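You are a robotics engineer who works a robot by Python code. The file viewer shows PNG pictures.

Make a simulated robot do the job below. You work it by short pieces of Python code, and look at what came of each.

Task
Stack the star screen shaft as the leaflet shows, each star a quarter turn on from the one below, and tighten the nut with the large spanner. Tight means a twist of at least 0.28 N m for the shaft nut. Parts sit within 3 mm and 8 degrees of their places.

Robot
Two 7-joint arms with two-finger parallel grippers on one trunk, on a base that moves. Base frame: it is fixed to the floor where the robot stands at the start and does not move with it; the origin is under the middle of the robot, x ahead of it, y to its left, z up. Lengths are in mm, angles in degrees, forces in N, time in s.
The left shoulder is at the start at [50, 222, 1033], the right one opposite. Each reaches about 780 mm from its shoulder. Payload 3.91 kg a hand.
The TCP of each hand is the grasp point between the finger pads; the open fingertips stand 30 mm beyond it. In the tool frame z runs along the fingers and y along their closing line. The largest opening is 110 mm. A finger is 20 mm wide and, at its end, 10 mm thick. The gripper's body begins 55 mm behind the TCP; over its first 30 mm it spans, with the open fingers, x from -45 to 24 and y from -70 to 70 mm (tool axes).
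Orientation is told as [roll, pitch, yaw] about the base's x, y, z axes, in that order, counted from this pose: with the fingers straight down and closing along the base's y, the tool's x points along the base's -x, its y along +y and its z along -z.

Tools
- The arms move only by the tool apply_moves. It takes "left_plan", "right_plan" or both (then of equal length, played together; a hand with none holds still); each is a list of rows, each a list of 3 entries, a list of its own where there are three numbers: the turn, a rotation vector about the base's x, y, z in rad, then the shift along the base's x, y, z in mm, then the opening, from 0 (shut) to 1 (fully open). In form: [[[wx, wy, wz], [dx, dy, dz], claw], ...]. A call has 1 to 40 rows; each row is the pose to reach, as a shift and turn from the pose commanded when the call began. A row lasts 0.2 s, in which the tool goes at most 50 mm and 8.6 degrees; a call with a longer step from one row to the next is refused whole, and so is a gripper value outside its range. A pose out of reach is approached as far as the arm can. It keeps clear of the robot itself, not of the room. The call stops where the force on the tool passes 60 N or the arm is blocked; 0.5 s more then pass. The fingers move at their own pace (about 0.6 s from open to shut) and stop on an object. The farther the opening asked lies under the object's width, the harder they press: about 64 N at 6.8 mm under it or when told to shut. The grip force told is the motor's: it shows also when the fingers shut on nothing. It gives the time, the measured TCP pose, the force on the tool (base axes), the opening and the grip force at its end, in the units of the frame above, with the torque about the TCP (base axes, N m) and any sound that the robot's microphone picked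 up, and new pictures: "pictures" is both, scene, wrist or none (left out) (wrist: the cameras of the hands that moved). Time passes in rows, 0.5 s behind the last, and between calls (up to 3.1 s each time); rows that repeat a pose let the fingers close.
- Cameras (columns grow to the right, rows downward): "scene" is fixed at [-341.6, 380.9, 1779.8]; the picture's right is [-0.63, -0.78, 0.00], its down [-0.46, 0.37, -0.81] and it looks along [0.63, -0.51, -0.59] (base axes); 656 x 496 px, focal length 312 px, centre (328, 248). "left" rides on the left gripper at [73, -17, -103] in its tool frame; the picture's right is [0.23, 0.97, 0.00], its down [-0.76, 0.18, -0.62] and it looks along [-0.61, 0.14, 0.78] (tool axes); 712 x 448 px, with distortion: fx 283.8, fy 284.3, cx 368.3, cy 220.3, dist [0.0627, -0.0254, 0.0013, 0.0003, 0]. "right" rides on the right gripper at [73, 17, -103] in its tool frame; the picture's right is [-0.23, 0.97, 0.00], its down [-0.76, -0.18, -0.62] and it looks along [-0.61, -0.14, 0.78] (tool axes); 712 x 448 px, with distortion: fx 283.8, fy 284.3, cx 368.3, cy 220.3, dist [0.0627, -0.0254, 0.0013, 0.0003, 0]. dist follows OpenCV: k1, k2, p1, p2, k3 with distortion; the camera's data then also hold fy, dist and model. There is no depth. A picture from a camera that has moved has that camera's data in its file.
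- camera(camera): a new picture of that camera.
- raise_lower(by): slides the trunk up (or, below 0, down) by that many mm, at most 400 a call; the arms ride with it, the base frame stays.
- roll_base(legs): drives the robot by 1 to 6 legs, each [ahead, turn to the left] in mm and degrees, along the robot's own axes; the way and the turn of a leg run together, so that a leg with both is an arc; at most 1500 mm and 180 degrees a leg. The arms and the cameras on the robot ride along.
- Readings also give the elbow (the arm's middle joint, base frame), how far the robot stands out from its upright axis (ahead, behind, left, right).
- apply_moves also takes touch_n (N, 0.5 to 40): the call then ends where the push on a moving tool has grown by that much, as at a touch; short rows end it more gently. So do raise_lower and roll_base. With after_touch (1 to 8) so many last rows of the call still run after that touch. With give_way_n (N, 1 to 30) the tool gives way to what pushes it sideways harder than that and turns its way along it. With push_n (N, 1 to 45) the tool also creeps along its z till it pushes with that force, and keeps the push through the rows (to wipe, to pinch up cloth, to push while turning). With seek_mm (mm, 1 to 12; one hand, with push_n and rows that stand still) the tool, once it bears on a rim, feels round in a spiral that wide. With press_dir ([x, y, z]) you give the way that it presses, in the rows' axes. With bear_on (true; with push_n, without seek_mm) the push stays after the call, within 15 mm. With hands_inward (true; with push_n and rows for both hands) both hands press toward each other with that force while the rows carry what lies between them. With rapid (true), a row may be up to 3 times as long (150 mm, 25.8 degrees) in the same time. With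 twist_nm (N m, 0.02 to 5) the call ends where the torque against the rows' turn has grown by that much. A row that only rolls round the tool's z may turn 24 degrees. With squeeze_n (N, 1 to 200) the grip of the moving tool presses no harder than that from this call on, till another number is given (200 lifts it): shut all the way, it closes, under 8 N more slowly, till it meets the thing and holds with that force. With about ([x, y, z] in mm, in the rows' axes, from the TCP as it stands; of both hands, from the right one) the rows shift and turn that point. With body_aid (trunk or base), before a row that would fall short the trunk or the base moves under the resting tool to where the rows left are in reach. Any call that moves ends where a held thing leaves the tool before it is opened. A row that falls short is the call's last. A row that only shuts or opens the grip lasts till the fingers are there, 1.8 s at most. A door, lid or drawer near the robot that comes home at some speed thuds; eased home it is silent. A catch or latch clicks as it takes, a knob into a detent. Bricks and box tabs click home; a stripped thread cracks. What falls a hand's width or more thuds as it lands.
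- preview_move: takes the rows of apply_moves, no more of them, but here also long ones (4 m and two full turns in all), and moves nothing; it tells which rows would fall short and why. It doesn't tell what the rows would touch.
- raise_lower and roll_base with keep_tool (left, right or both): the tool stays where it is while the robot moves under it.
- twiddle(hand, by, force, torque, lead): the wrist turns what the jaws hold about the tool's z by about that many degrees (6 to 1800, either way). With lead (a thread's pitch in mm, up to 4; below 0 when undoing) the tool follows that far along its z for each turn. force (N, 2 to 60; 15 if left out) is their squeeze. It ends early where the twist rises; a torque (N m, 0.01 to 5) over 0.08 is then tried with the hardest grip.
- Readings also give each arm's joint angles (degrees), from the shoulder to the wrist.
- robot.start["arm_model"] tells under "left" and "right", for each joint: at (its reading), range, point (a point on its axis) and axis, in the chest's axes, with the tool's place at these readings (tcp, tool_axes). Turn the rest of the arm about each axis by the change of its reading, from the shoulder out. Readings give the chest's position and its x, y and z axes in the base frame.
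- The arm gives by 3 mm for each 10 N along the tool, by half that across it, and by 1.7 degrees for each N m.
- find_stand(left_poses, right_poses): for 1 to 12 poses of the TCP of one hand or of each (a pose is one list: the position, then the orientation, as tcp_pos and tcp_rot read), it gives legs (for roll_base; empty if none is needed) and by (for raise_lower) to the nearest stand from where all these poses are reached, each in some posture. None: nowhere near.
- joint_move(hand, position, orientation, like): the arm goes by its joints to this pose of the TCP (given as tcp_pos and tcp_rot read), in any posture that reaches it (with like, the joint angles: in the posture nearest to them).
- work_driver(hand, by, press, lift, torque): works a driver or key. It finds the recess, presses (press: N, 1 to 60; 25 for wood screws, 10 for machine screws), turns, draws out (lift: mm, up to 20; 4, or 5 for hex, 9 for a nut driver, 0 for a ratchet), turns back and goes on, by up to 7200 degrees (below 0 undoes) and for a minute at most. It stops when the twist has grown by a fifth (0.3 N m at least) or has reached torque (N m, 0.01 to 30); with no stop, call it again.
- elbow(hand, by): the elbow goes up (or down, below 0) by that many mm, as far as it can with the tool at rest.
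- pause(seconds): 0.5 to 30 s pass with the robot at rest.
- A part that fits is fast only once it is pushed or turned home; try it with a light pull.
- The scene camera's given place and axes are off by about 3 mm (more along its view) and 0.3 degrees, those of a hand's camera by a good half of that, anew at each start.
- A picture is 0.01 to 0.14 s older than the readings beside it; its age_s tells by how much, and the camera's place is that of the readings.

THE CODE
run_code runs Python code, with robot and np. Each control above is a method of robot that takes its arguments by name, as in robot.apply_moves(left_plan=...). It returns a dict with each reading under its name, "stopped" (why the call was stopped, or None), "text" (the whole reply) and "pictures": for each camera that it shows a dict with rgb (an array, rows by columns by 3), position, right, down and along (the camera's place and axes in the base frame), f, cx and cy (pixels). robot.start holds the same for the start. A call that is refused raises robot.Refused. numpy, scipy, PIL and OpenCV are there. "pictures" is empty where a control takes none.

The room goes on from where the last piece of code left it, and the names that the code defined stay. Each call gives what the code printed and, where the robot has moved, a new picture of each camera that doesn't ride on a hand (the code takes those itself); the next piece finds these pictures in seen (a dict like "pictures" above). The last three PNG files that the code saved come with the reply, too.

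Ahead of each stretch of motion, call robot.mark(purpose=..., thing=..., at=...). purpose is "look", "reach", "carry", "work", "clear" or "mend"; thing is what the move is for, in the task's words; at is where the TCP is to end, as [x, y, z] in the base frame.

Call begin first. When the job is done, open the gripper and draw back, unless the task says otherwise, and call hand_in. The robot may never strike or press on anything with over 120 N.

Request:
begin()

```text
The code runs in /workdir/runs/start0.
time: 0.0
left_tcp_pos: [481.4, 185.6, 1200.9]
left_tcp_rot: [-0.1, -0.1, 0.1]
left_force: [-0.2, -0.4, 0.4]
left_torque: [-0.01, 0.04, -0.01]
left_gripper_width: 110.2
left_grasp_force: 0.2
left_joint angles: [141.2, 13.7, -124.0, 42.4, -43.5, 115.2, -155.9]
left_elbow: [243.0, 276.0, 1254.6]
right_tcp_pos: [321.6, -118.1, 1152.1]
right_tcp_rot: [0.1, 0.0, -0.1]
right_force: [-0.2, -0.4, 0.9]
right_torque: [0.02, 0.02, 0.0]
right_gripper_width: 110.2
right_grasp_force: 0.0
right_joint angles: [130.6, 32.2, -79.1, 95.8, -48.8, 115.2, -103.2]
right_elbow: [246.7, -366.0, 1208.1]
trunk travel left (down, up): [-275.0, 207.0]
robot x, y, heading: [-5.4, -0.6, -0.2]
stands out: [525.0, 293.0, 349.0, 429.0]
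chest position: [-0.4, -0.0, 1033.4]
chest axes: [[1.0, 0.0, 0.0], [0.0, 1.0, 0.0], [0.0, 0.0, 1.0]]
at 0 s; pictures: scene
```

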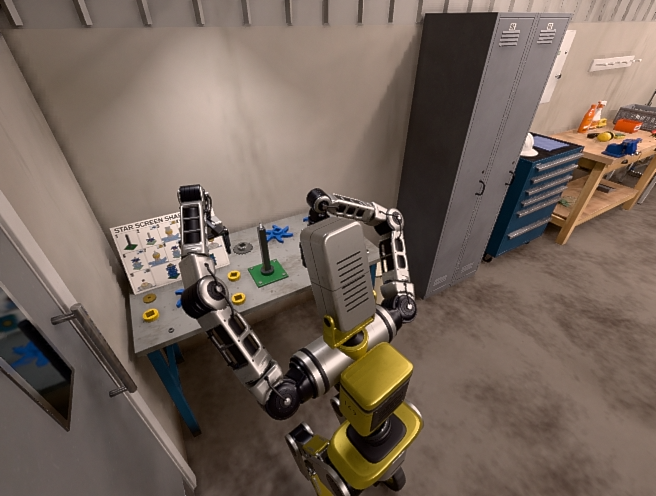

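```python
from PIL import Image
import cv2, json
print(robot.start.keys())
print(robot.start['arm_model'])
pics={}
for c in ['scene','left','right']:
    r=robot.camera(camera=c)
    p=r['pictures'][c]
    pics[c]=p
    print(c,{k:v for k,v in p.items() if k!='rgb'})
Image.fromarray(pics['left']['rgb']).resize((1424,896),Image.LANCZOS).save('l.png')
Image.fromarray(pics['right']['rgb']).resize((1424,896),Image.LANCZOS).save('r.png')
Image.fromarray(pics['scene']['rgb']).crop((90,170,420,380)).resize((1650,1050),Image.LANCZOS).save('s.png')
```

```text
dict_keys(['stopped', 'text', 'time', 'left_tcp_pos', 'left_tcp_rot', 'left_force', 'left_torque', 'left_gripper_width', 'left_grasp_force', 'left_joint angles', 'left_elbow', 'right_tcp_pos', 'right_tcp_rot', 'right_force', 'right_torque', 'right_gripper_width', 'right_grasp_force', 'right_joint angles', 'right_elbow', 'trunk travel left (down, up)', 'robot x, y, heading', 'stands out', 'chest position', 'chest axes', 'pictures', 'arm_model'])
{'left': {'at': [141.24, 13.73, -123.95, 42.37, -43.52, 115.16, -155.95], 'range': [[-66.0, 170.0], [-23.0, 147.0], [-147.0, 147.0], [2.0, 144.0], [-164.0, 164.0], [-115.0, 115.0], [-172.0, 172.0]], 'point': [[50.0, 157.8, 0.0], [50.0, 222.2, 0.0], [104.3, 243.4, 67.6], [242.2, 276.7, 221.5], [318.2, 258.0, 274.0], [480.0, 185.9, 357.7], [480.1, 185.9, 302.7]], 'axis': [[0.0, -1.0, 0.0], [-0.7797, 0.0, 0.6261], [-0.6082, -0.2373, -0.7575], [0.5638, 0.5425, -0.6227], [-0.8259, 0.3678, -0.4274], [0.4068, 0.9135, -0.0001], [-0.0022, 0.0011, 1.0]], 'slides': [False, False, False, False, False, False, False], 'tcp': [480.4, 185.7, 167.7], 'tool_axes': [[-1.0, -0.0008, -0.0022], [-0.0008, 1.0, -0.0011], [0.0022, -0.0011, -1.0]]}, 'right': {'at': [130.6, 32.21, -79.13, 95.76, -48.78, 115.16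, -103.25], 'range': [[-66.0, 170.0], [-23.0, 147.0], [-147.0, 147.0], [2.0, 144.0], [-164.0, 164.0], [-115.0, 115.0], [-172.0, 172.0]], 'point': [[50.0, -157.8, 0.0], [50.0, -222.2, 0.0], [107.4, -269.8, 49.2], [246.7, -364.2, 173.5], [279.3, -292.0, 224.7], [320.2, -119.7, 308.2], [320.2, -119.6, 253.2]], 'axis': [[0.0, -1.0, 0.0], [0.6508, 0.0, -0.7593], [0.6425, -0.533, 0.5506], [-0.7154, -0.1596, 0.6802], [0.2088, 0.8803, 0.4261], [-0.973, 0.2309, -0.0004], [0.0006, 0.0009, -1.0]], 'slides': [False, False, False, False, False, False, False], 'tcp': [320.3, -119.5, 118.2], 'tool_axes': [[-1.0, 0.0018, -0.0006], [0.0018, 1.0, 0.0009], [0.0006, 0.0009, -1.0]]}}
scene {'position': array([-341.6,  380.9, 1779.8]), 'right': array([-0.6289, -0.7775,  0.    ]), 'down': array([-0.4603,  0.3723, -0.8059]), 'along': array([ 0.6266, -0.5069, -0.592 ]), 'f': 311.8, 'cx': 328.0, 'cy': 248.0, 'age_s': 0.084}
left {'position': array([ 407.9,  167.4, 1303.2]), 'right': array([-2.297e-01,  9.733e-01, -8.000e-04]), 'down': array([0.7606, 0.18  , 0.6238]), 'along': array([ 0.6072,  0.1426, -0.7816]), 'f': 283.8, 'cx': 368.3, 'cy': 220.3, 'fy': 284.3, 'dist': array([ 0.0627, -0.0254,  0.0013,  0.0003,  0.    ]), 'model': 'radial', 'age_s': 0.05}
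right {'position': array([ 248.7, -102.2, 1254.8]), 'right': array([2.288e-01, 9.734e-01, 7.000e-04]), 'down': array([ 0.761 , -0.1793,  0.6234]), 'along': array([ 0.607 , -0.1421, -0.7819]), 'f': 283.8, 'cx': 368.3, 'cy': 220.3, 'fy': 284.3, 'dist': array([ 0.0627, -0.0254,  0.0013,  0.0003,  0.    ]), 'model': 'radial', 'age_s': 0.053}
at 0 s; pictures: l.png, r.png, s.png
```

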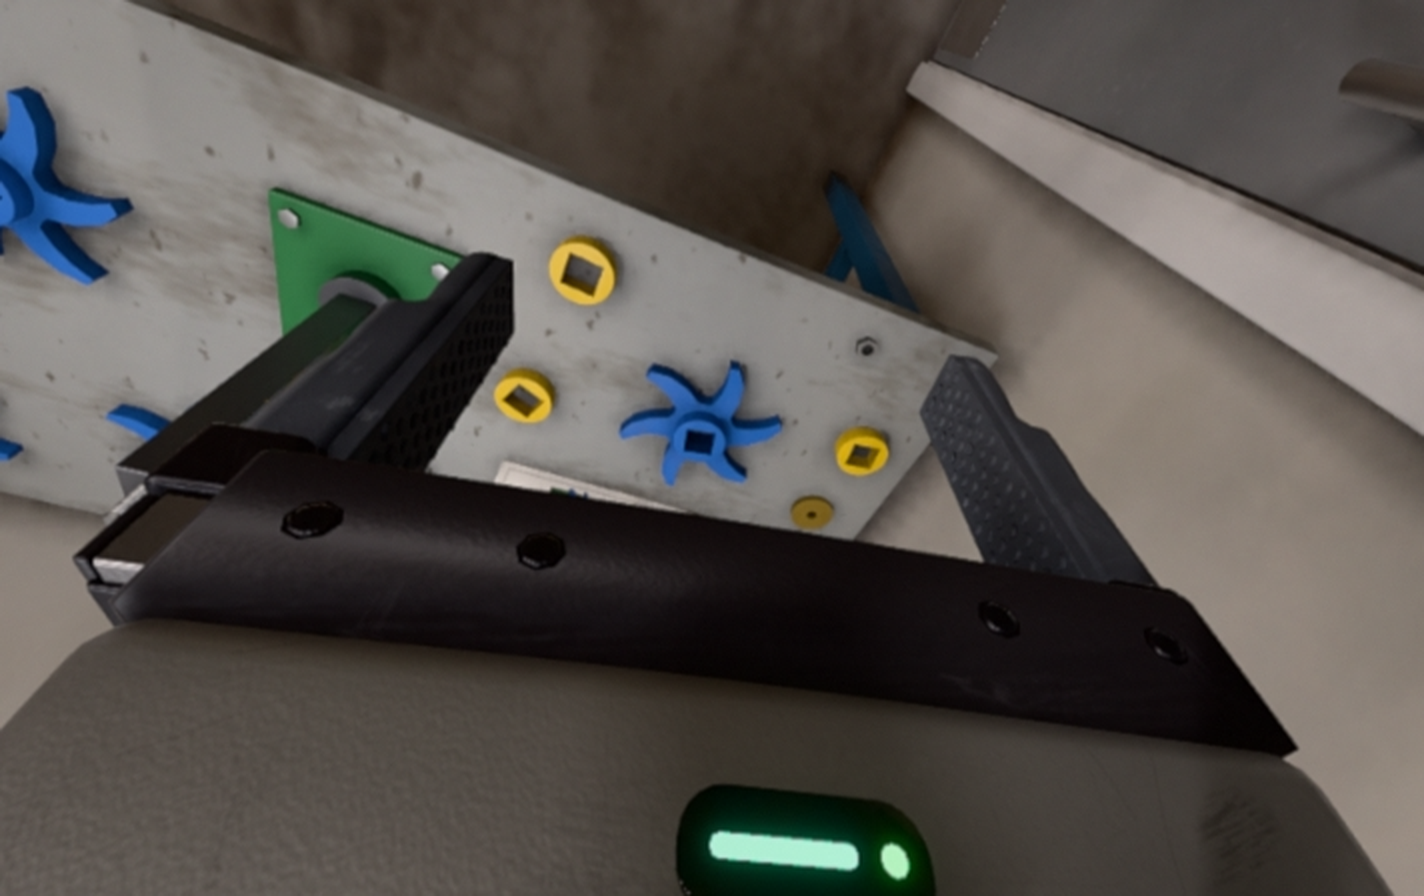

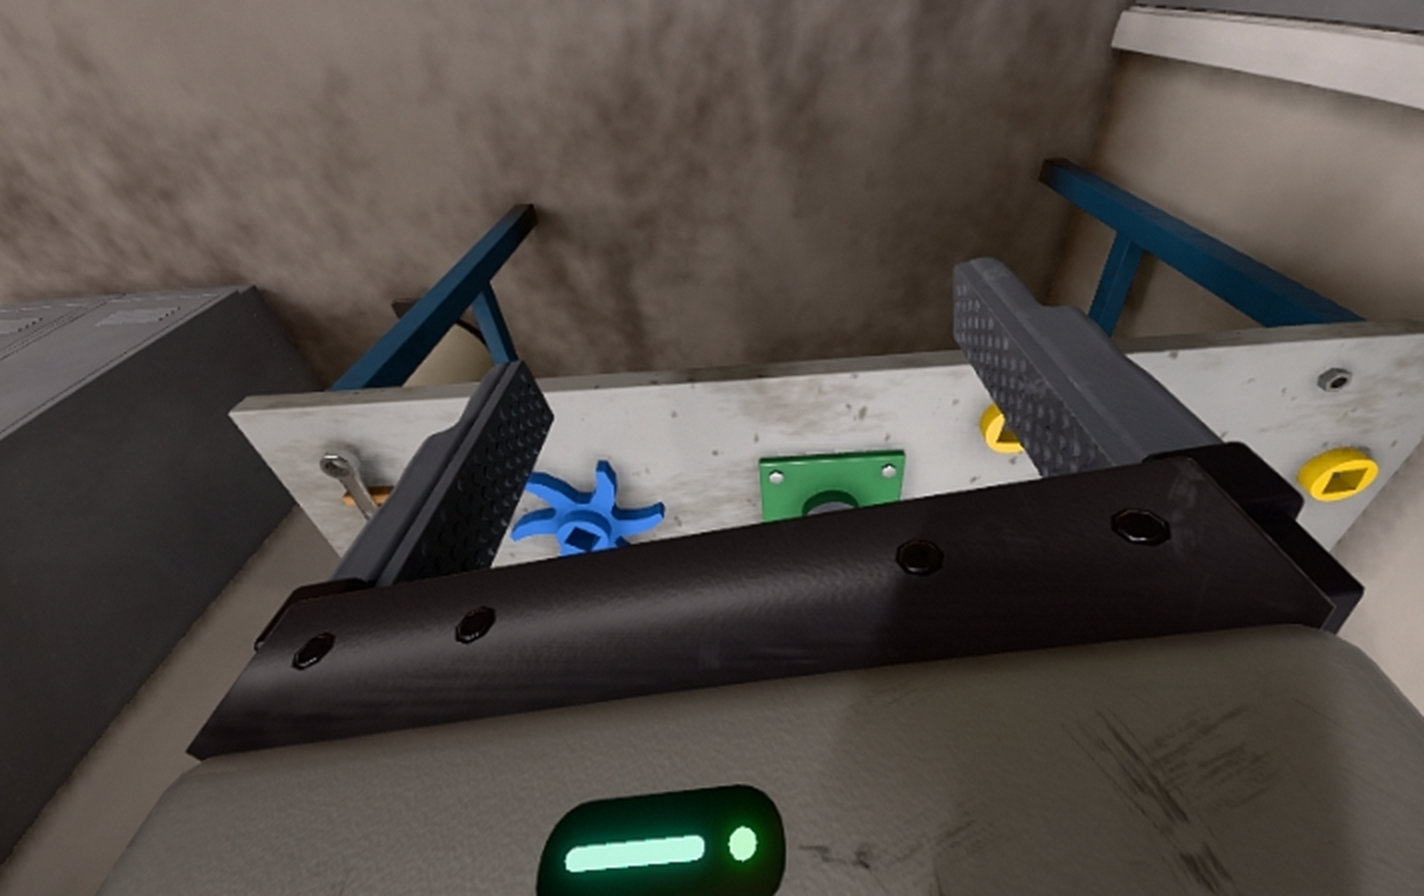

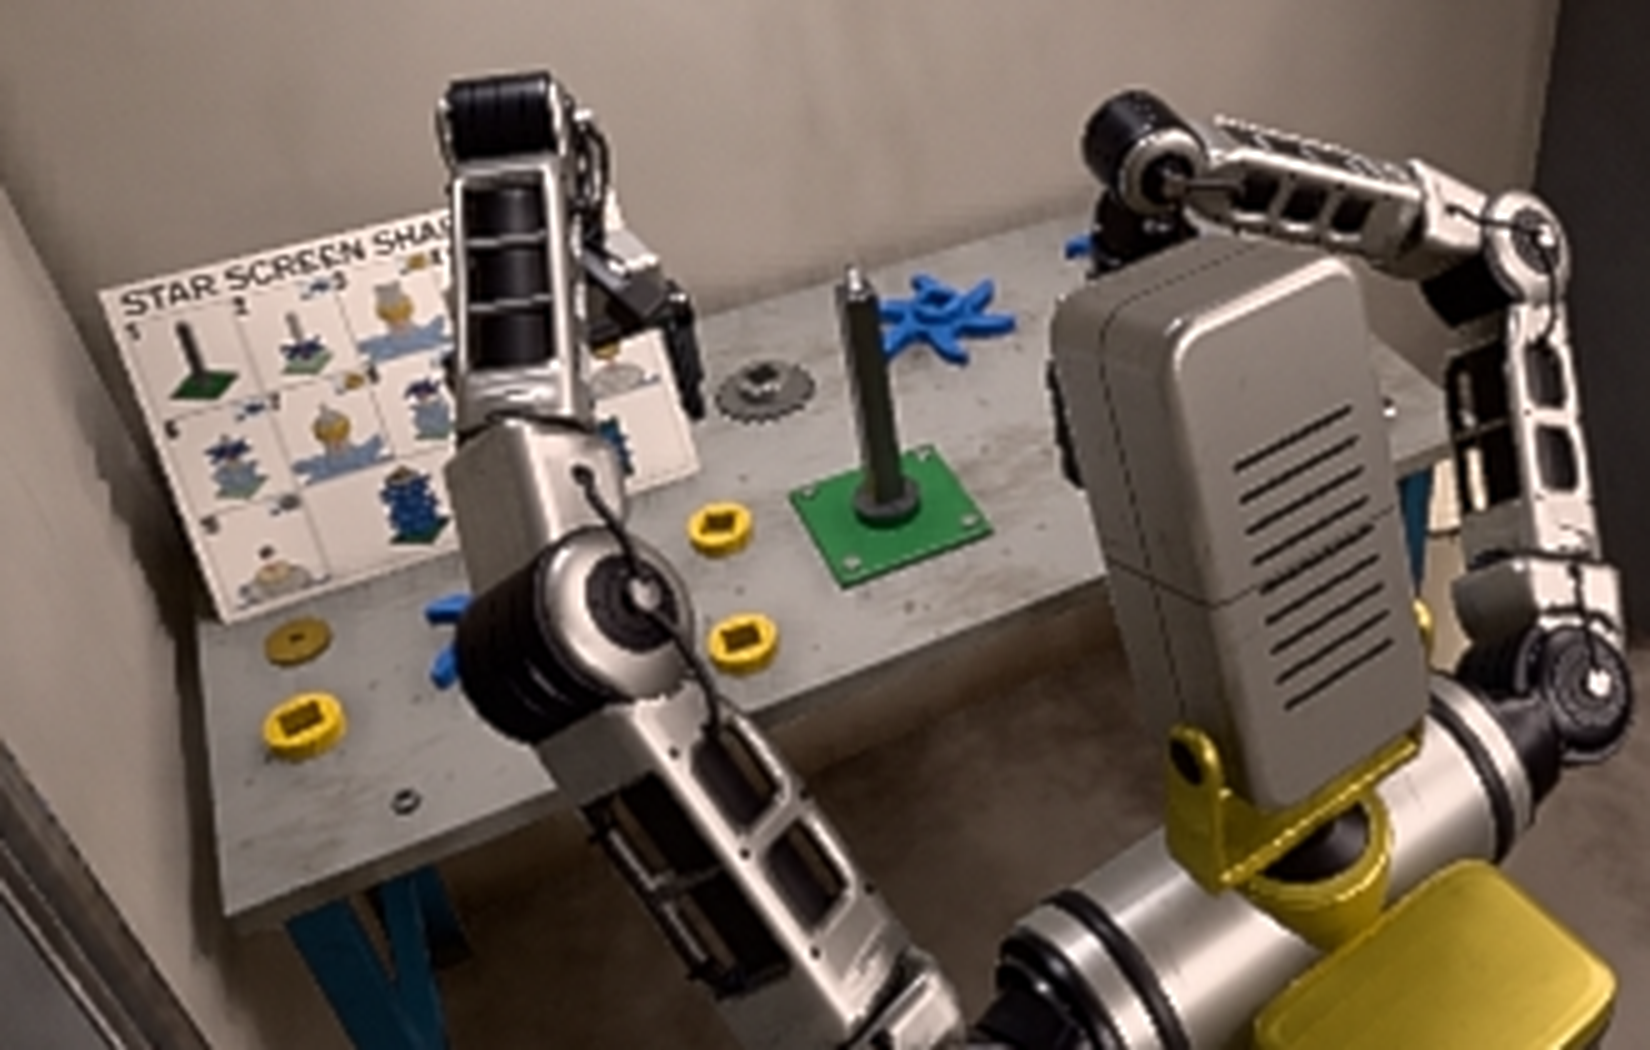

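```python
from scipy.spatial.transform import Rotation as Rot
def Kd(p):
    K=np.array([[p['f'],0,p['cx']],[0,p.get('fy',p['f']),p['cy']],[0,0,1.]])
    d=np.array(p.get('dist',np.zeros(5)),float)
    return K,d
def Rc(p):
    M=np.array([p['right'],p['down'],p['along']],float)
    u,s,vt=np.linalg.svd(M); return u@vt
def ray(p,uv):
    K,d=Kd(p)
    n=cv2.undistortPoints(np.array([[uv]],float),K,d)[0,0]
    v=Rc(p).T@np.array([n[0],n[1],1.]); return np.array(p['position'],float),v/np.linalg.norm(v)
def onz(p,uv,z):
    o,v=ray(p,uv); return o+v*(z-o[2])/v[2]
def proj(p,P):
    K,d=Kd(p); P=np.atleast_2d(np.array(P,float))
    Q=(P-np.array(p['position']))@Rc(p).T
    return cv2.projectPoints(Q,np.zeros(3),np.zeros(3),K,d)[0][:,0]
def tri(obs):
    A=np.zeros((3,3));b=np.zeros(3)
    for p,uv in obs:
        o,v=ray(p,uv);M=np.eye(3)-np.outer(v,v);A+=M;b+=M@o
    X=np.linalg.solve(A,b)
    return X.round(1),[np.round(proj(p,X)[0]-np.array(uv),1) for p,uv in obs]
def crop(p,box,sc,name,rot=False):
    im=Image.fromarray(p['rgb']).crop(box); im=im.resize((im.width*sc,im.height*sc),Image.BICUBIC)
    if rot: im=im.rotate(180)
    im.save(name)
S,L,R=pics['scene'],pics['left'],pics['right']
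def s5(x,y): return (90+x/5-0.5,170+y/5-0.5)
def h2(x,y): return (x/2-0.5,y/2-0.5)
print('nut',tri([(S,s5(405,799)),(L,h2(867,348)),(R,h2(1336,381))]))
print('sp far left',tri([(S,s5(302,716)),(L,h2(863,455)),(R,h2(1343,480))]))
print('sp near',tri([(S,s5(742,635)),(L,h2(583,274))]))
print('sp far',tri([(S,s5(720,521)),(L,h2(523,400))]))
print('washer',tri([(S,s5(297,639)),(L,h2(812,514))]))
print('bolt nr',tri([(S,s5(970,520)),(L,h2(288,218)),(R,h2(776,477))]))
print('bolt nl',tri([(S,s5(853,562)),(L,h2(440,271)),(R,h2(889,471))]))
print('corner',tri([(S,s5(225,915)),(L,h2(996,355))]))
print('leaflet br',tri([(S,s5(701,472)),(L,h2(503,461))]))
```

```text
nut (array([653. , 357.8, 806.3]), [array([1.1, 0.6]), array([0.7, 1.7]), array([0.6, 0.4])])
sp far left (array([775.1, 397.5, 819.4]), [array([1.1, 1.2]), array([0.2, 1.8]), array([1., 1.])])
sp near (array([622.6,  85.9, 840.7]), [array([ 0.3, -0.1]), array([0.9, 0.4])])
sp far (array([756.1,  40.5, 852.3]), [array([ 0.3, -0.1]), array([0.8, 0.2])])
washer (array([889. , 377.2, 807.3]), [array([0.8, 0.6]), array([0.5, 1.7])])
bolt nr (array([ 642. , -151.6,  821.7]), [array([0.6, 0.5]), array([-0.2,  0.7]), array([1. , 0.9])])
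bolt nl (array([659.8, -38.6, 821.4]), [array([0.6, 0.5]), array([-0.1,  0.9]), array([0.9, 0.7])])
corner (array([637.3, 492.3, 795.9]), [array([1.3, 0.5]), array([1.1, 2.1])])
leaflet br (array([859. ,  14.8, 831.3]), [array([ 0.5, -0.2]), array([1.2, 0.2])])
at 0 s; pictures: none, as the robot has not moved
```

```python
def ortho(p,z,xr,yr,res=1.0):
    # picture: up = +x, left = +y
    xs=np.arange(xr[1],xr[0],-res); ys=np.arange(yr[1],yr[0],-res)
    X,Y=np.meshgrid(xs,ys,indexing='ij')
    P=np.stack([X,Y,np.full_like(X,z,dtype=float)],-1).reshape(-1,3)
    Q=(P-np.array(p['position']))@Rc(p).T
    K,d=Kd(p)
    x=Q[:,0]/Q[:,2];y=Q[:,1]/Q[:,2];r2=x*x+y*y
    k=1+d[0]*r2+d[1]*r2*r2+d[4]*r2**3
    xd=x*k+2*d[2]*x*y+d[3]*(r2+2*x*x); yd=y*k+d[2]*(r2+2*y*y)+2*d[3]*x*y
    u=K[0,0]*xd+K[0,2];v=K[1,1]*yd+K[1,2]
    bad=(Q[:,2]<=0)|(r2>3.0); u[bad]=-10
    return cv2.remap(p['rgb'],u.reshape(X.shape).astype(np.float32),v.reshape(X.shape).astype(np.float32),cv2.INTER_CUBIC)
def grid(im,xr,yr,res,step):
    im=im.copy()
    for x in np.arange(np.ceil(xr[0]/step)*step,xr[1],step):
        r=int(round((xr[1]-x)/res)); 
        if r<im.shape[0]:
            im[r,::4]=(255,0,0); cv2.putText(im,str(int(x)),(2,r-2),0,0.4,(255,0,0),1)
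    for y in np.arange(np.ceil(yr[0]/step)*step,yr[1],step):
        c=int(round((yr[1]-y)/res)); 
        if c<im.shape[1]:
            im[::4,c]=(255,0,0); cv2.putText(im,str(int(y)),(c+2,12),0,0.4,(255,0,0),1)
    return im
def osave(p,z,xr,yr,res,step,name):
    im=grid(ortho(p,z,xr,yr,res),xr,yr,res,step); Image.fromarray(im).save(name); return im
xr=(350,1100);yr=(-900,600)
for p,n in [(S,'s.png'),(L,'l.png'),(R,'r.png')]: osave(p,808,xr,yr,1,100,n)
```

```text
at 0 s; pictures: s.png, l.png, r.png
```

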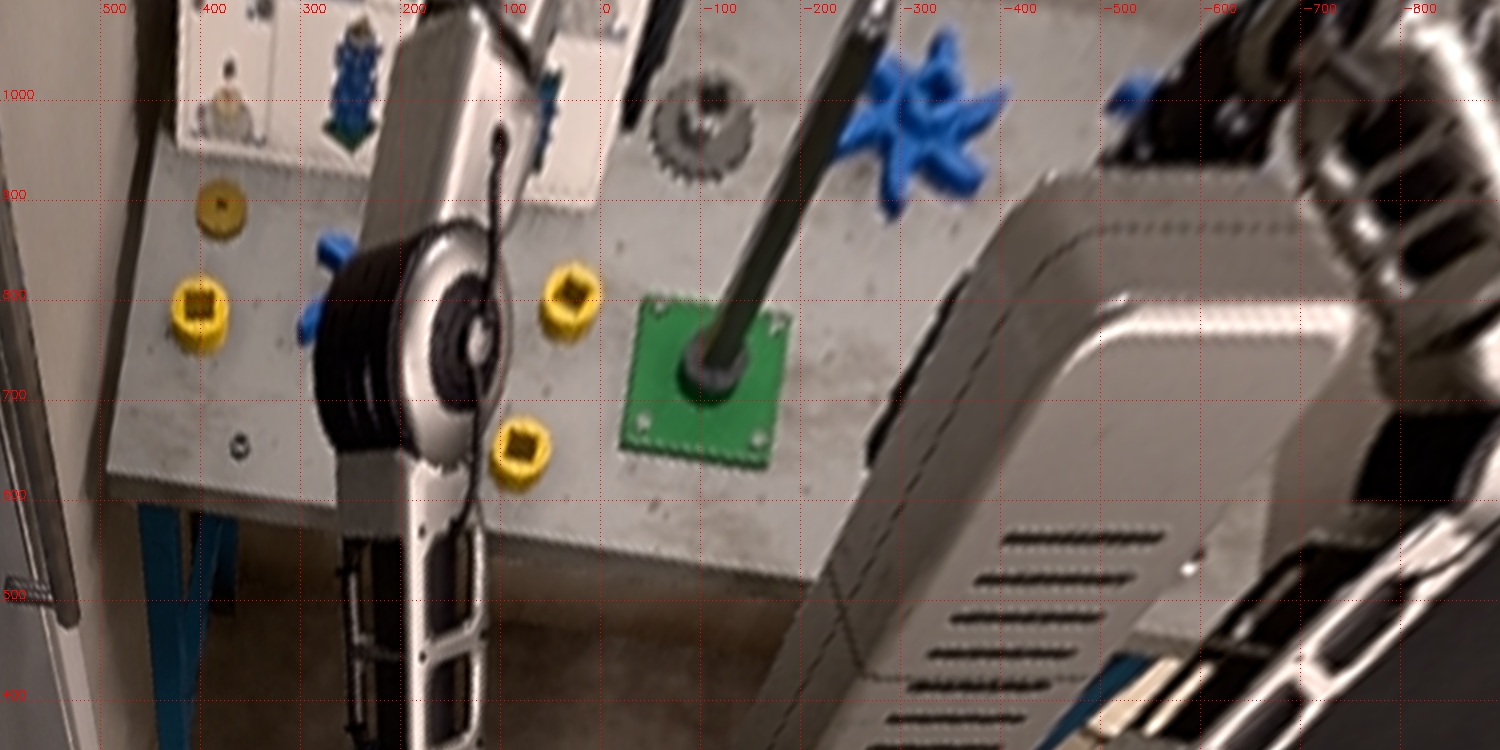

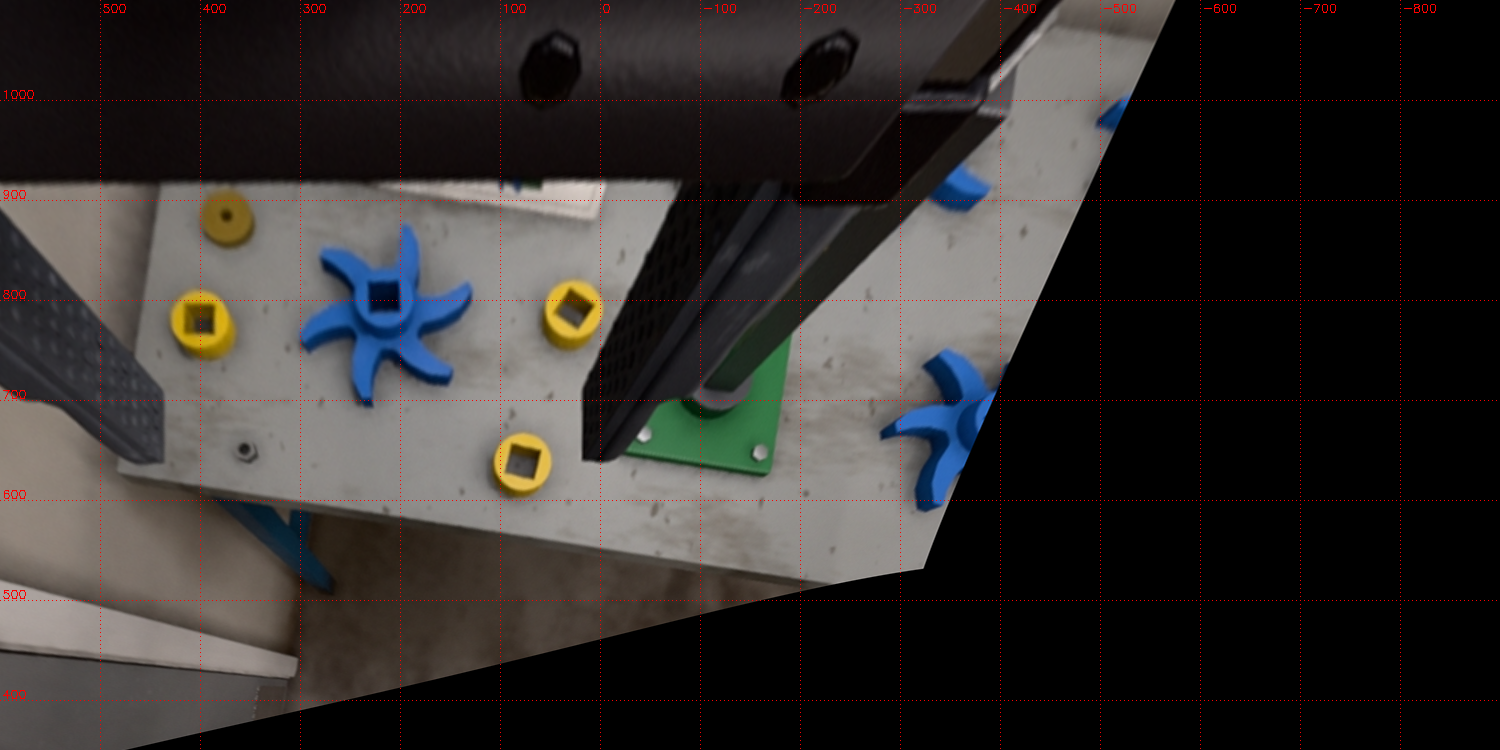

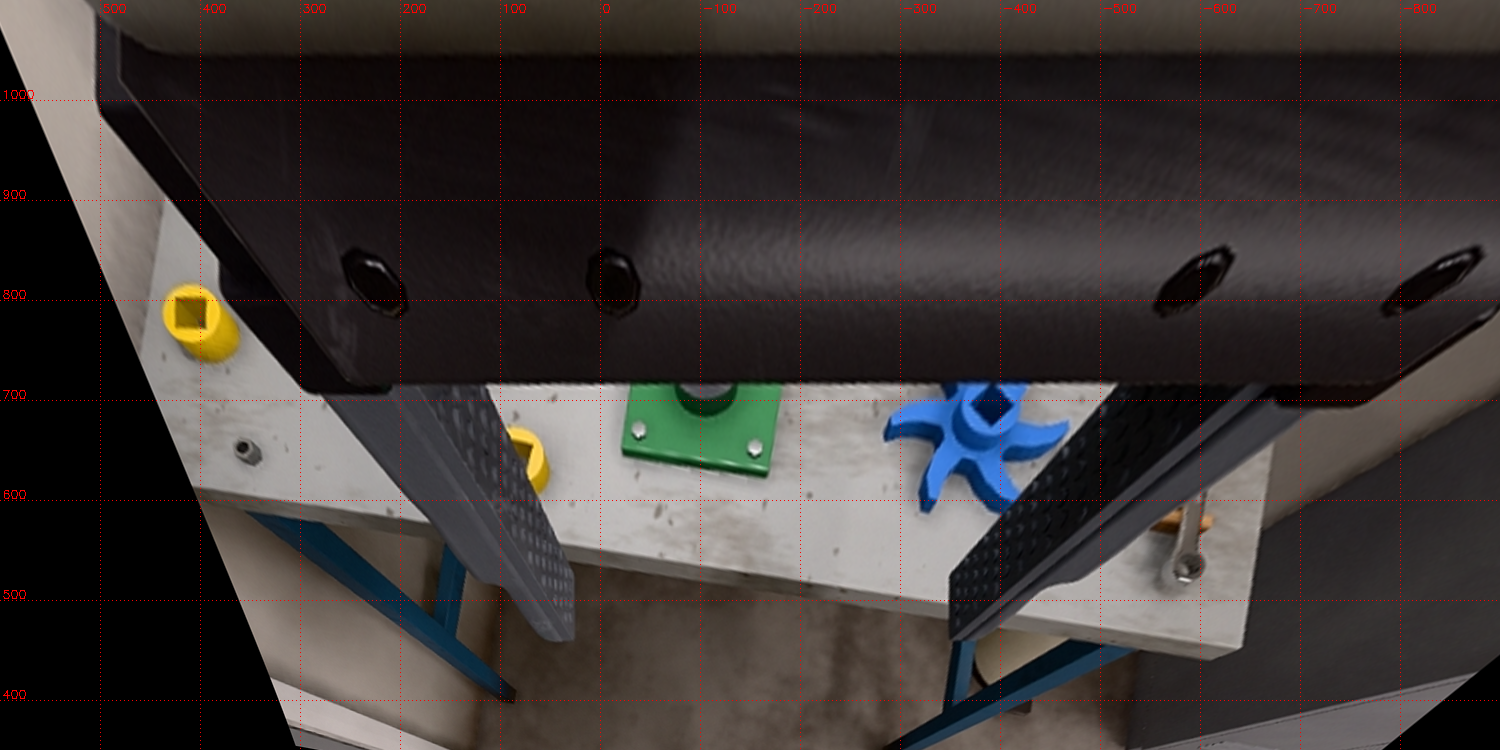

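```python
def avg(c,n=6):
    ps=[robot.camera(camera=c)['pictures'][c] for _ in range(n)]
    p=dict(ps[-1]); p['rgb']=np.clip(np.mean([q['rgb'].astype(float) for q in ps],0)+0.5,0,255).astype(np.uint8); return p
S=avg('scene',8)
crop(S,(100,200,240,300),10,'s.png')
crop(S,(220,250,480,496),4,'s2.png')
for name,lp,rp in [('shaft R',None,[[712,-105,1120,0,0,-9],[712,-105,860,0,0,-9]]),
   ('shaft L',[[712,-105,1120,0,0,-9],[712,-105,860,0,0,-9]],None),
   ('C',None,[[960,-315,850,0,0,-9]]),('D',None,[[950,-570,850,0,0,-9]]),('sprocket',[[960,-100,850,0,0,-9]],None),('washer',[[880,372,840,0,0,-9]],None)]:
    kw={}
    if lp: kw['left_poses']=lp
    if rp: kw['right_poses']=rp
    print(name,robot.find_stand(**kw)['text'])
```

```text
shaft R legs: [[300.0, 0.0]]
by: 0.0
shaft L legs: [[0.0, -36.9], [375.0, 0.0], [0.0, 36.9]]
by: 0.0
C legs: [[375.0, 0.0], [0.0, 15.0]]
by: 0.0
D legs: [[0.0, -45.0], [424.3, 0.0], [0.0, 105.0]]
by: 0.0
sprocket legs: [[0.0, -11.3], [382.4, 0.0], [0.0, -18.7]]
by: 0.0
washer legs: [[0.0, 11.3], [382.4, 0.0], [0.0, -11.3]]
by: 0.0
at 0 s; pictures: scene, s.png, s2.png
```

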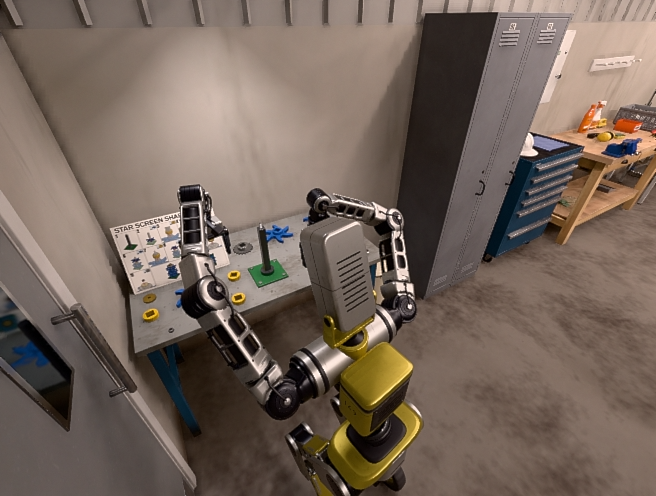

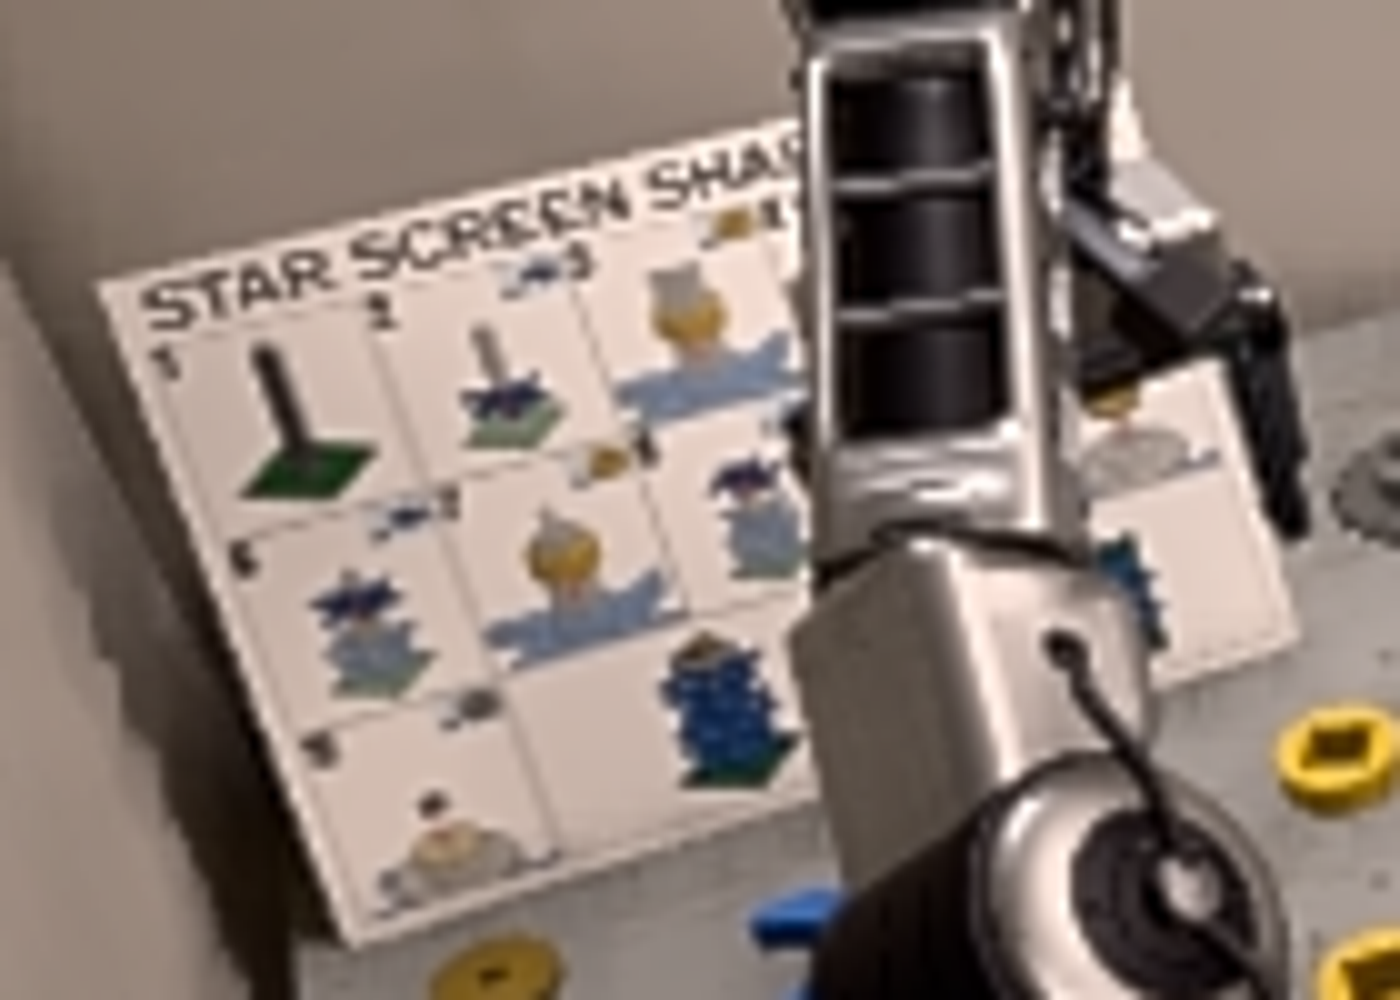

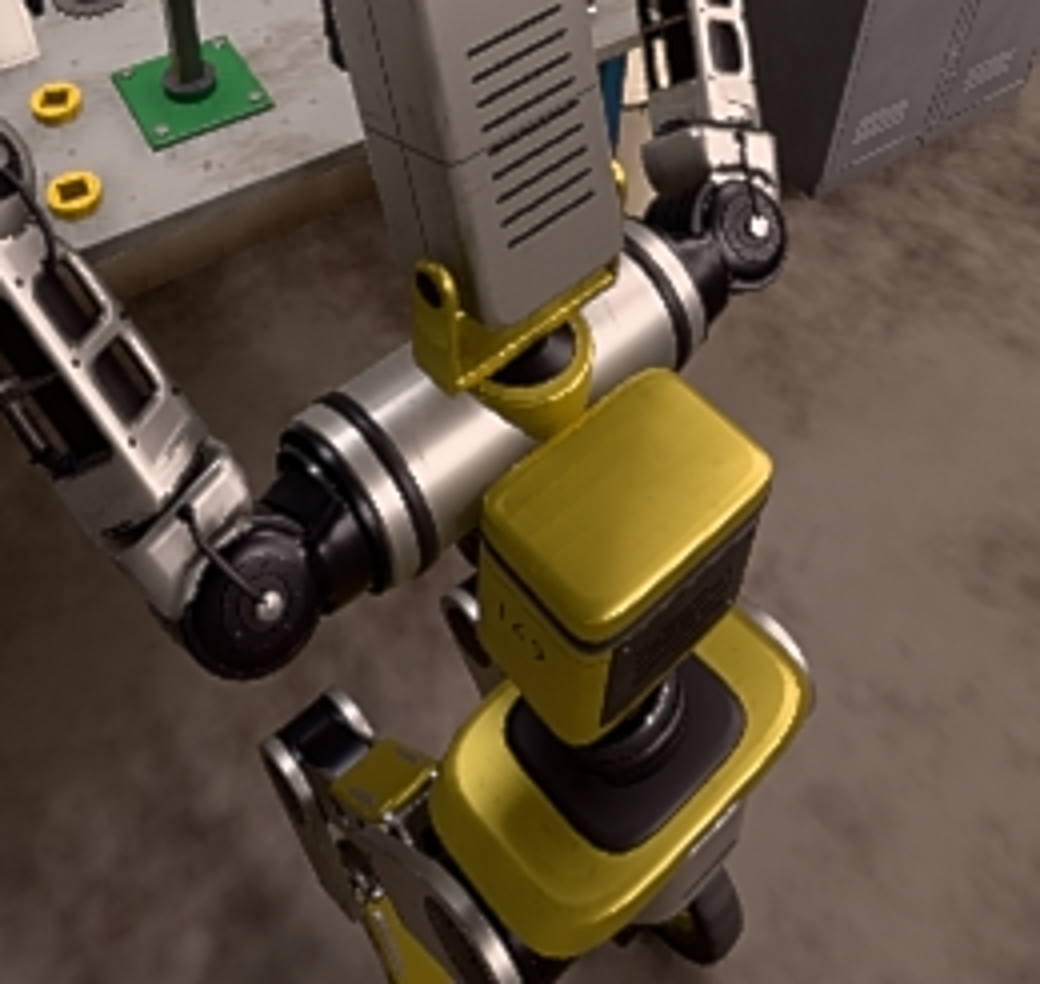

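```python
from scipy.optimize import least_squares
AM=robot.start['arm_model']
def fk(h,q):
    m=AM[h];Rm=np.eye(3);t=np.zeros(3);pts=[]
    for i in range(7):
        p=np.array(m['point'][i]);a=np.array(m['axis'][i]);a=a/np.linalg.norm(a)
        pts.append(Rm@p+t)
        Ri=cv2.Rodrigues(a*np.radians(q[i]-m['at'][i]))[0]
        t=Rm@(p-Ri@p)+t;Rm=Rm@Ri
    return Rm@np.array(m['tcp'])+t,Rm@np.array(m['tool_axes']).T,pts
R0=np.diag([-1.,1,-1])
def rpy2R(r): return Rot.from_euler('xyz',r,degrees=True).as_matrix()@R0
def R2rpy(M): return Rot.from_matrix(M@R0.T).as_euler('xyz',degrees=True)
def TR(psi,th):
    p,t=np.radians([psi,th])
    z=np.array([np.sin(t)*np.cos(p),np.sin(t)*np.sin(p),-np.cos(t)]);x=np.array([np.cos(t)*np.cos(p),np.cos(t)*np.sin(p),np.sin(t)])
    return np.stack([x,np.cross(z,x),z],1)
# symmetric triangulation of robot's knees / hip
def sym(uvL,uvR):
    f=lambda X: np.r_[proj(S,X)[0]-uvL,proj(S,[X[0],-X[1],X[2]])[0]-uvR]
    r=least_squares(f,[100,150,500]);return r.x.round(0),r.fun.round(1)
print('knee inner',sym(np.array([220+335/4,250+695/4]),np.array([220+450/4,250+595/4])))
# shaft top
o,v=ray(S,s5(852,266))
for z in (1000,1020,1040,1060): print(z,onz(S,s5(852,266),z).round(0),onz(S,s5(856,288),z).round(0))
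# leaflet plane
bl=onz(S,(100+35-0.5,200+94.8-.5),805);br=onz(S,(100+130-.5,200+63.8-.5),805);print(bl,br,np.linalg.norm(bl-br))
e=(br-bl)/np.linalg.norm(br-bl)
o,v=ray(S,(100+9.7-.5,200+28.3-.5));t=((bl-o)@e)/(v@e);tl=o+t*v;print(tl,np.linalg.norm(tl-bl))
r=robot.preview_move(left_plan=[[[0,0,1.5],[0,0,-50],1],[[0,0,3.0],[0,0,-200],1]])
print(r)
```

```text
knee inner (array([193.,  79., 444.]), array([-0.4, -0.6,  0.5,  0.6]))
1000 [ 845. -163. 1000.] [ 808. -147. 1000.]
1020 [ 815. -149. 1020.] [ 779. -133. 1020.]
1040 [ 784. -135. 1040.] [ 749. -120. 1040.]
1060 [ 754. -121. 1060.] [ 720. -106. 1060.]
[957.59009915 423.25060957 805.        ] [897.3151837    5.86516458 805.        ] 421.7151587484649
[1116.53841764  400.296775   1062.75833171] 303.6952486244945
{'stopped': None, 'text': 'every row is in reach', 'every row is in reach': '', 'pictures': {}}
at 0 s; pictures: scene
```

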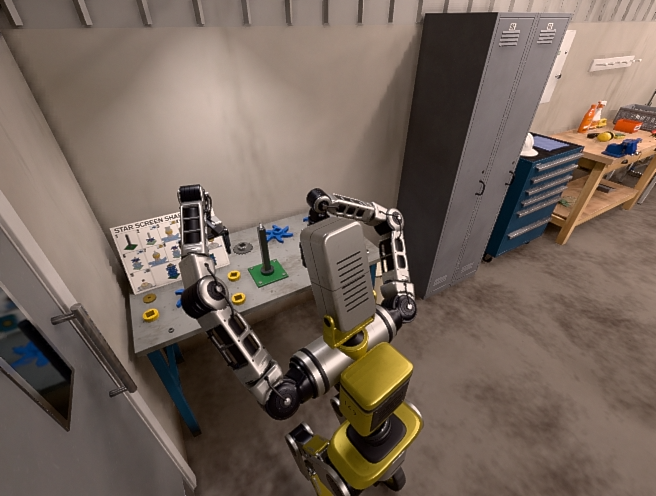

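```python
import time
cur={h:(np.array(robot.start[h+'_tcp_pos']),rpy2R(robot.start[h+'_tcp_rot'])) for h in ('left','right')}
def rel(h,P,M,g):
    p0,M0=cur[h]
    return [Rot.from_matrix(M@M0.T).as_rotvec().tolist(),(np.array(P,float)-p0).tolist(),float(g)]
def prev(h,poses):
    return robot.preview_move(**{h+'_plan':[rel(h,P,M,1) for P,M in poses]})['text']
u0,tz=330,170
off=np.array([u0,0,tz])
t0=time.time()
def test(h,name,uvz,psis,th=52):
    sg=1 if h=='left' else -1
    for ps in psis:
        M=TR(ps,th);P=np.array(uvz)-off-20*M[:,2]
        via=[(np.array([430,sg*220,1080]),TR(-sg*100,10)),(np.array([450,sg*220,950]),TR(-sg*30,40)),(P+[0,0,100],M),(P,M)]
        print(h,name,ps,prev(h,via)[:150].replace('\n',' | '))
test('left','A',[740,332,835],[-60,-30,0,30,60])
test('left','shaft low',[720,7,860],[-120,-90,-45,0,20])
test('left','shaft high',[720,7,1130],[-120,-90,-45,0,20])
test('right','C',[990,-162,835],[-45,-20,0,20,45])
test('right','D',[1020,-416,835],[-60,-45,-20,0,20])
print(time.time()-t0)
```

```text
left A -60 every row is in reach
left A -30 left hand would fall short: row 4 (row 4: the arm can't take that pose from this posture; short by 46.0 mm and 0.0 degrees; another posture of the arm
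left A 0 left hand would fall short: row 3, 4 (row 3: joint 5 at its end (1 is at the shoulder); short by 28.0 mm and 4.0 degrees; another posture of the arm r
left A 30 left hand would fall short: row 3, 4 (row 3: joint 3, 7 at its end (1 is at the shoulder); short by 57.0 mm and 83.0 degrees; another posture of the a
left A 60 left hand would fall short: row 3, 4 (row 3: joint 7 at its end (1 is at the shoulder); short by 50.0 mm and 68.0 degrees; another posture of the arm 
left shaft low -120 every row is in reach
left shaft low -90 every row is in reach
left shaft low -45 every row is in reach
left shaft low 0 every row is in reach
left shaft low 20 left hand would fall short: row 3, 4 (row 3: joint 7 at its end (1 is at the shoulder); short by 54.0 mm and 62.0 degrees; another posture of the arm 
left shaft high -120 every row is in reach
left shaft high -90 every row is in reach
left shaft high -45 every row is in reach
left shaft high 0 every row is in reach
left shaft high 20 left hand would fall short: row 3, 4 (row 3: the arm would meet the other arm; short by 76.0 mm and 90.0 degrees; another posture of the arm reaches t
right C -45 right hand would fall short: row 3, 4 (row 3: joint 7 at its end (1 is at the shoulder); short by 114.0 mm and 119.0 degrees; another posture of the a
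right C -20 right hand would fall short: row 3, 4 (row 3: joint 7 at its end (1 is at the shoulder); short by 111.0 mm and 127.0 degrees; another posture of the a
right C 0 every row is in reach
right C 20 every row is in reach
right C 45 every row is in reach
right D -60 right hand would fall short: row 3, 4 (row 3: the arm is stretched; short by 180.0 mm and 143.0 degrees; the last pose is in reach with the trunk move
right D -45 right hand would fall short: row 3, 4 (row 3: joint 7 at its end (1 is at the shoulder); short by 169.0 mm and 142.0 degrees; another posture of the a
right D -20 right hand would fall short: row 3, 4 (row 3: joint 7 at its end (1 is at the shoulder); short by 163.0 mm and 150.0 degrees; another posture of the a
right D 0 every row is in reach
right D 20 right hand would fall short: row 4 (row 4: the arm is stretched; short by 21.0 mm and 0.0 degrees; the last pose is in reach with the trunk moved by -
4.732752323150635
at 0 s; pictures: scene
```

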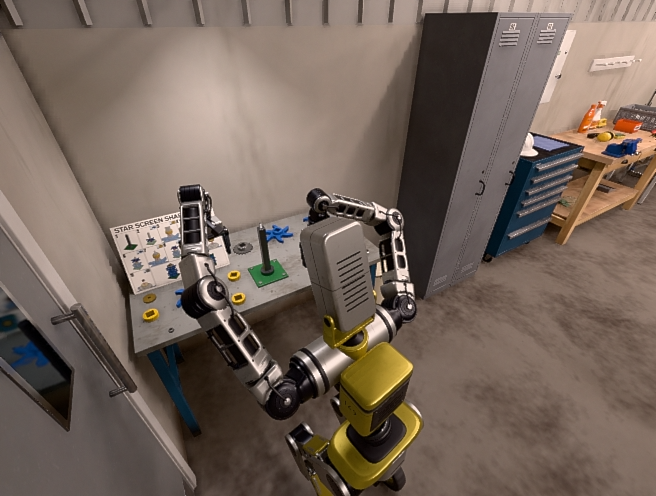

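```python
def unwrap(rows):
    last=np.zeros(3)
    for r in rows:
        w=np.array(r[0]);n=np.linalg.norm(w)
        if n>1e-6:
            c=[w+k*2*np.pi*w/n for k in (-1,0,1)]
            w=min(c,key=lambda a:np.linalg.norm(a-last))
        r[0]=w.tolist();last=w
    return rows
def prev(h,poses):
    return robot.preview_move(**{h+'_plan':unwrap([rel(h,P,M,1) for P,M in poses])})['text']
def test(h,name,uvz,psis,th=52):
    sg=1 if h=='left' else -1
    out=[]
    for ps in psis:
        M=TR(ps,th);P=np.array(uvz)-off-20*M[:,2]
        via=[(np.array([430,sg*220,1080]),TR(-sg*100,10)),(np.array([500,sg*220,1000]),TR(-sg*30,40)),(P+[0,0,100],M),(P,M)]
        t=prev(h,via)
        out.append(f"{ps}:"+('ok' if t.startswith('every') else t[t.find('(')+1:][:60]))
    print(h,name,out)
for u0,tz in [(330,170),(280,120)]:
    off=np.array([u0,0,tz]);print(off)
    test('left','A',[740,332,835],[-60,-30,0,30,60])
    test('left','sp1',[615,174,820],[-90,-60,-30,0])
    test('right','sp1',[615,174,820],[30,60,90])
    test('left','sp2',[765,150,820],[-90,-60,-30,0,30])
    test('left','sp3',[700,510,820],[-30,0,30,60])
    test('left','sprk',[964,50,825],[-60,-30,0,30])
    test('left','shaft low',[720,7,860],[-120,-90,-45,0,20])
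    test('left','shaft high',[720,7,1130],[-120,-90,-45,0])
    test('right','B',[718,-264,835],[-60,-30,0,30,60,90])
    test('right','C',[990,-162,835],[-45,-20,0,20,45])
    test('right','D',[1020,-416,835],[-60,-45,-20,0,20])
```

```text
[330   0 170]
left A ['-60:ok', "-30:row 4: the arm can't take that pose from this posture; short", '0:row 3: joint 5 at its end (1 is at the shoulder); short by 2', '30:row 4: joint 3, 5 at its end (1 is at the shoulder); short b', '60:ok']
left sp1 ['-90:ok', '-60:ok', '-30:row 3: joint 4 at its end (1 is at the shoulder); short by 1', '0:row 3: joint 4 at its end (1 is at the shoulder); short by 1']
right sp1 ['30:ok', '60:row 3: joint 5 at its end (1 is at the shoulder); short by 3', '90:ok']
left sp2 ['-90:ok', '-60:ok', '-30:ok', '0:row 4: joint 3, 5 at its end (1 is at the shoulder); short b', '30:ok']
left sp3 ['-30:ok', '0:row 4: joint 2, 3 at its end (1 is at the shoulder); short b', '30:row 4: joint 3, 5 at its end (1 is at the shoulder); short b', '60:ok']
left sprk ['-60:ok', '-30:ok', '0:ok', '30:ok']
left shaft low ['-120:ok', '-90:ok', '-45:ok', '0:ok', '20:ok']
left shaft high ['-120:ok', '-90:ok', '-45:ok', '0:ok']
right B ['-60:ok', '-30:ok', '0:row 3: joint 4, 5 at its end (1 is at the shoulder); short b', '30:row 4: joint 3, 5 at its end (1 is at the shoulder); short b', '60:ok', '90:ok']
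right C ['-45:ok', '-20:ok', '0:ok', '20:ok', '45:ok']
right D ['-60:row 4: the arm is stretched; short by 58.0 mm and 0.0 degree', '-45:ok', '-20:ok', '0:ok', '20:row 4: the arm is stretched; short by 23.0 mm and 0.0 degree']
[280   0 120]
left A ['-60:ok', '-30:ok', '0:row 4: joint 5 at its end (1 is at the shoulder); short by 6', '30:ok', '60:ok']
left sp1 ['-90:ok', '-60:ok', '-30:row 3: joint 4 at its end (1 is at the shoulder); short by 9', '0:row 3: joint 4 at its end (1 is at the shoulder); short by 1']
right sp1 ['30:ok', '60:row 4: joint 5 at its end (1 is at the shoulder); short by 3', '90:ok']
left sp2 ['-90:ok', '-60:ok', '-30:ok', '0:row 4: joint 3, 5 at its end (1 is at the shoulder); short b', '30:ok']
left sp3 ['-30:ok', '0:ok', '30:row 4: joint 3, 5 at its end (1 is at the shoulder); short b', '60:ok']
left sprk ['-60:ok', '-30:ok', '0:ok', '30:ok']
left shaft low ['-120:ok', '-90:ok', '-45:ok', '0:ok', '20:ok']
left shaft high ['-120:ok', '-90:ok', '-45:ok', '0:ok']
right B ['-60:ok', '-30:ok', '0:row 4: joint 5 at its end (1 is at the shoulder); short by 8', '30:ok', '60:ok', '90:ok']
right C ['-45:row 4: joint 4 at its end (1 is at the shoulder); short by 4', '-20:ok', '0:ok', '20:ok', '45:ok']
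right D ['-60:row 3: the arm is stretched; short by 23.0 mm and 6.0 degree', '-45:row 4: the arm is stretched; short by 78.0 mm and 0.0 degree', '-20:ok', '0:row 4: the arm is stretched; short by 10.0 mm and 0.0 degree', '20:row 3: the arm is stretched; short by 13.0 mm and 1.0 degree']
at 0 s; pictures: scene
```

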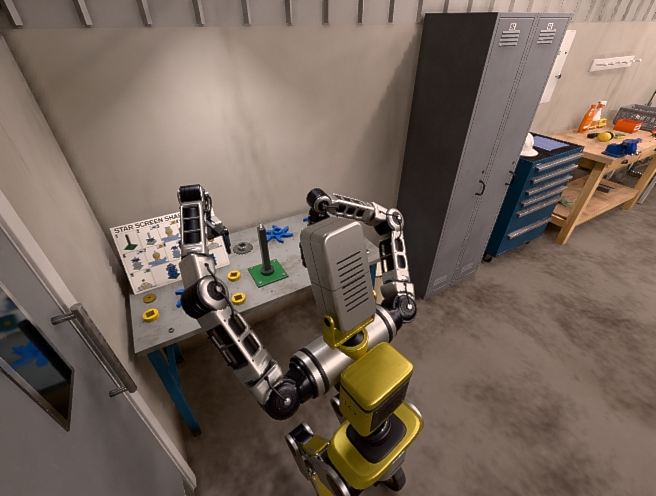

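```python
def rod(a,ang): return cv2.Rodrigues(np.array(a,float)*ang)[0]
Z={}
for h in ('left','right'):
    m=AM[h]
    # zero-configuration model
    Rm=np.eye(3);t=np.zeros(3);pts=[];axs=[]
    for i in range(7):
        p=np.array(m['point'][i]);a=np.array(m['axis'][i]);a=a/np.linalg.norm(a)
        pts.append(Rm@p+t);axs.append(Rm@a)
        Ri=rod(a,np.radians(-m['at'][i]));t=Rm@(p-Ri@p)+t;Rm=Rm@Ri
    Z[h]=dict(p=np.array(pts),a=np.array(axs),tcp=Rm@np.array(m['tcp'])+t,M=Rm@np.array(m['tool_axes']).T)
    print(h);print(np.c_[Z[h]['p'],Z[h]['a']].round(2));print(Z[h]['tcp'].round(1),Z[h]['M'].round(2))
```

```text
left
[[  50.    157.8     0.      0.     -1.      0.  ]
 [  50.    222.2     0.      1.      0.     -0.  ]
 [  49.98  222.21  -89.26    0.      0.      1.  ]
 [  70.    222.21 -297.61   -0.     -1.      0.  ]
 [  49.93  222.19 -389.7    -0.      0.      1.  ]
 [  49.98  222.22 -585.61   -0.     -1.      0.  ]
 [  50.03  222.16 -640.61   -0.      0.      1.  ]]
[  50.   222.1 -775.6] [[-1.  0.  0.]
 [ 0.  1. -0.]
 [-0. -0. -1.]]
right
[[  50.   -157.8     0.      0.     -1.      0.  ]
 [  50.   -222.2     0.     -1.      0.     -0.  ]
 [  50.   -222.18  -89.34   -0.      0.     -1.  ]
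 [  69.95 -222.14 -297.59   -0.     -1.      0.  ]
 [  49.94 -222.12 -389.76   -0.      0.     -1.  ]
 [  49.85 -222.09 -585.55   -0.     -1.      0.  ]
 [  49.81 -222.13 -640.55    0.     -0.     -1.  ]]
[  49.8 -222.2 -775.6] [[-1.  0.  0.]
 [ 0.  1. -0.]
 [-0. -0. -1.]]
at 0 s; pictures: none, as the robot has not moved
```

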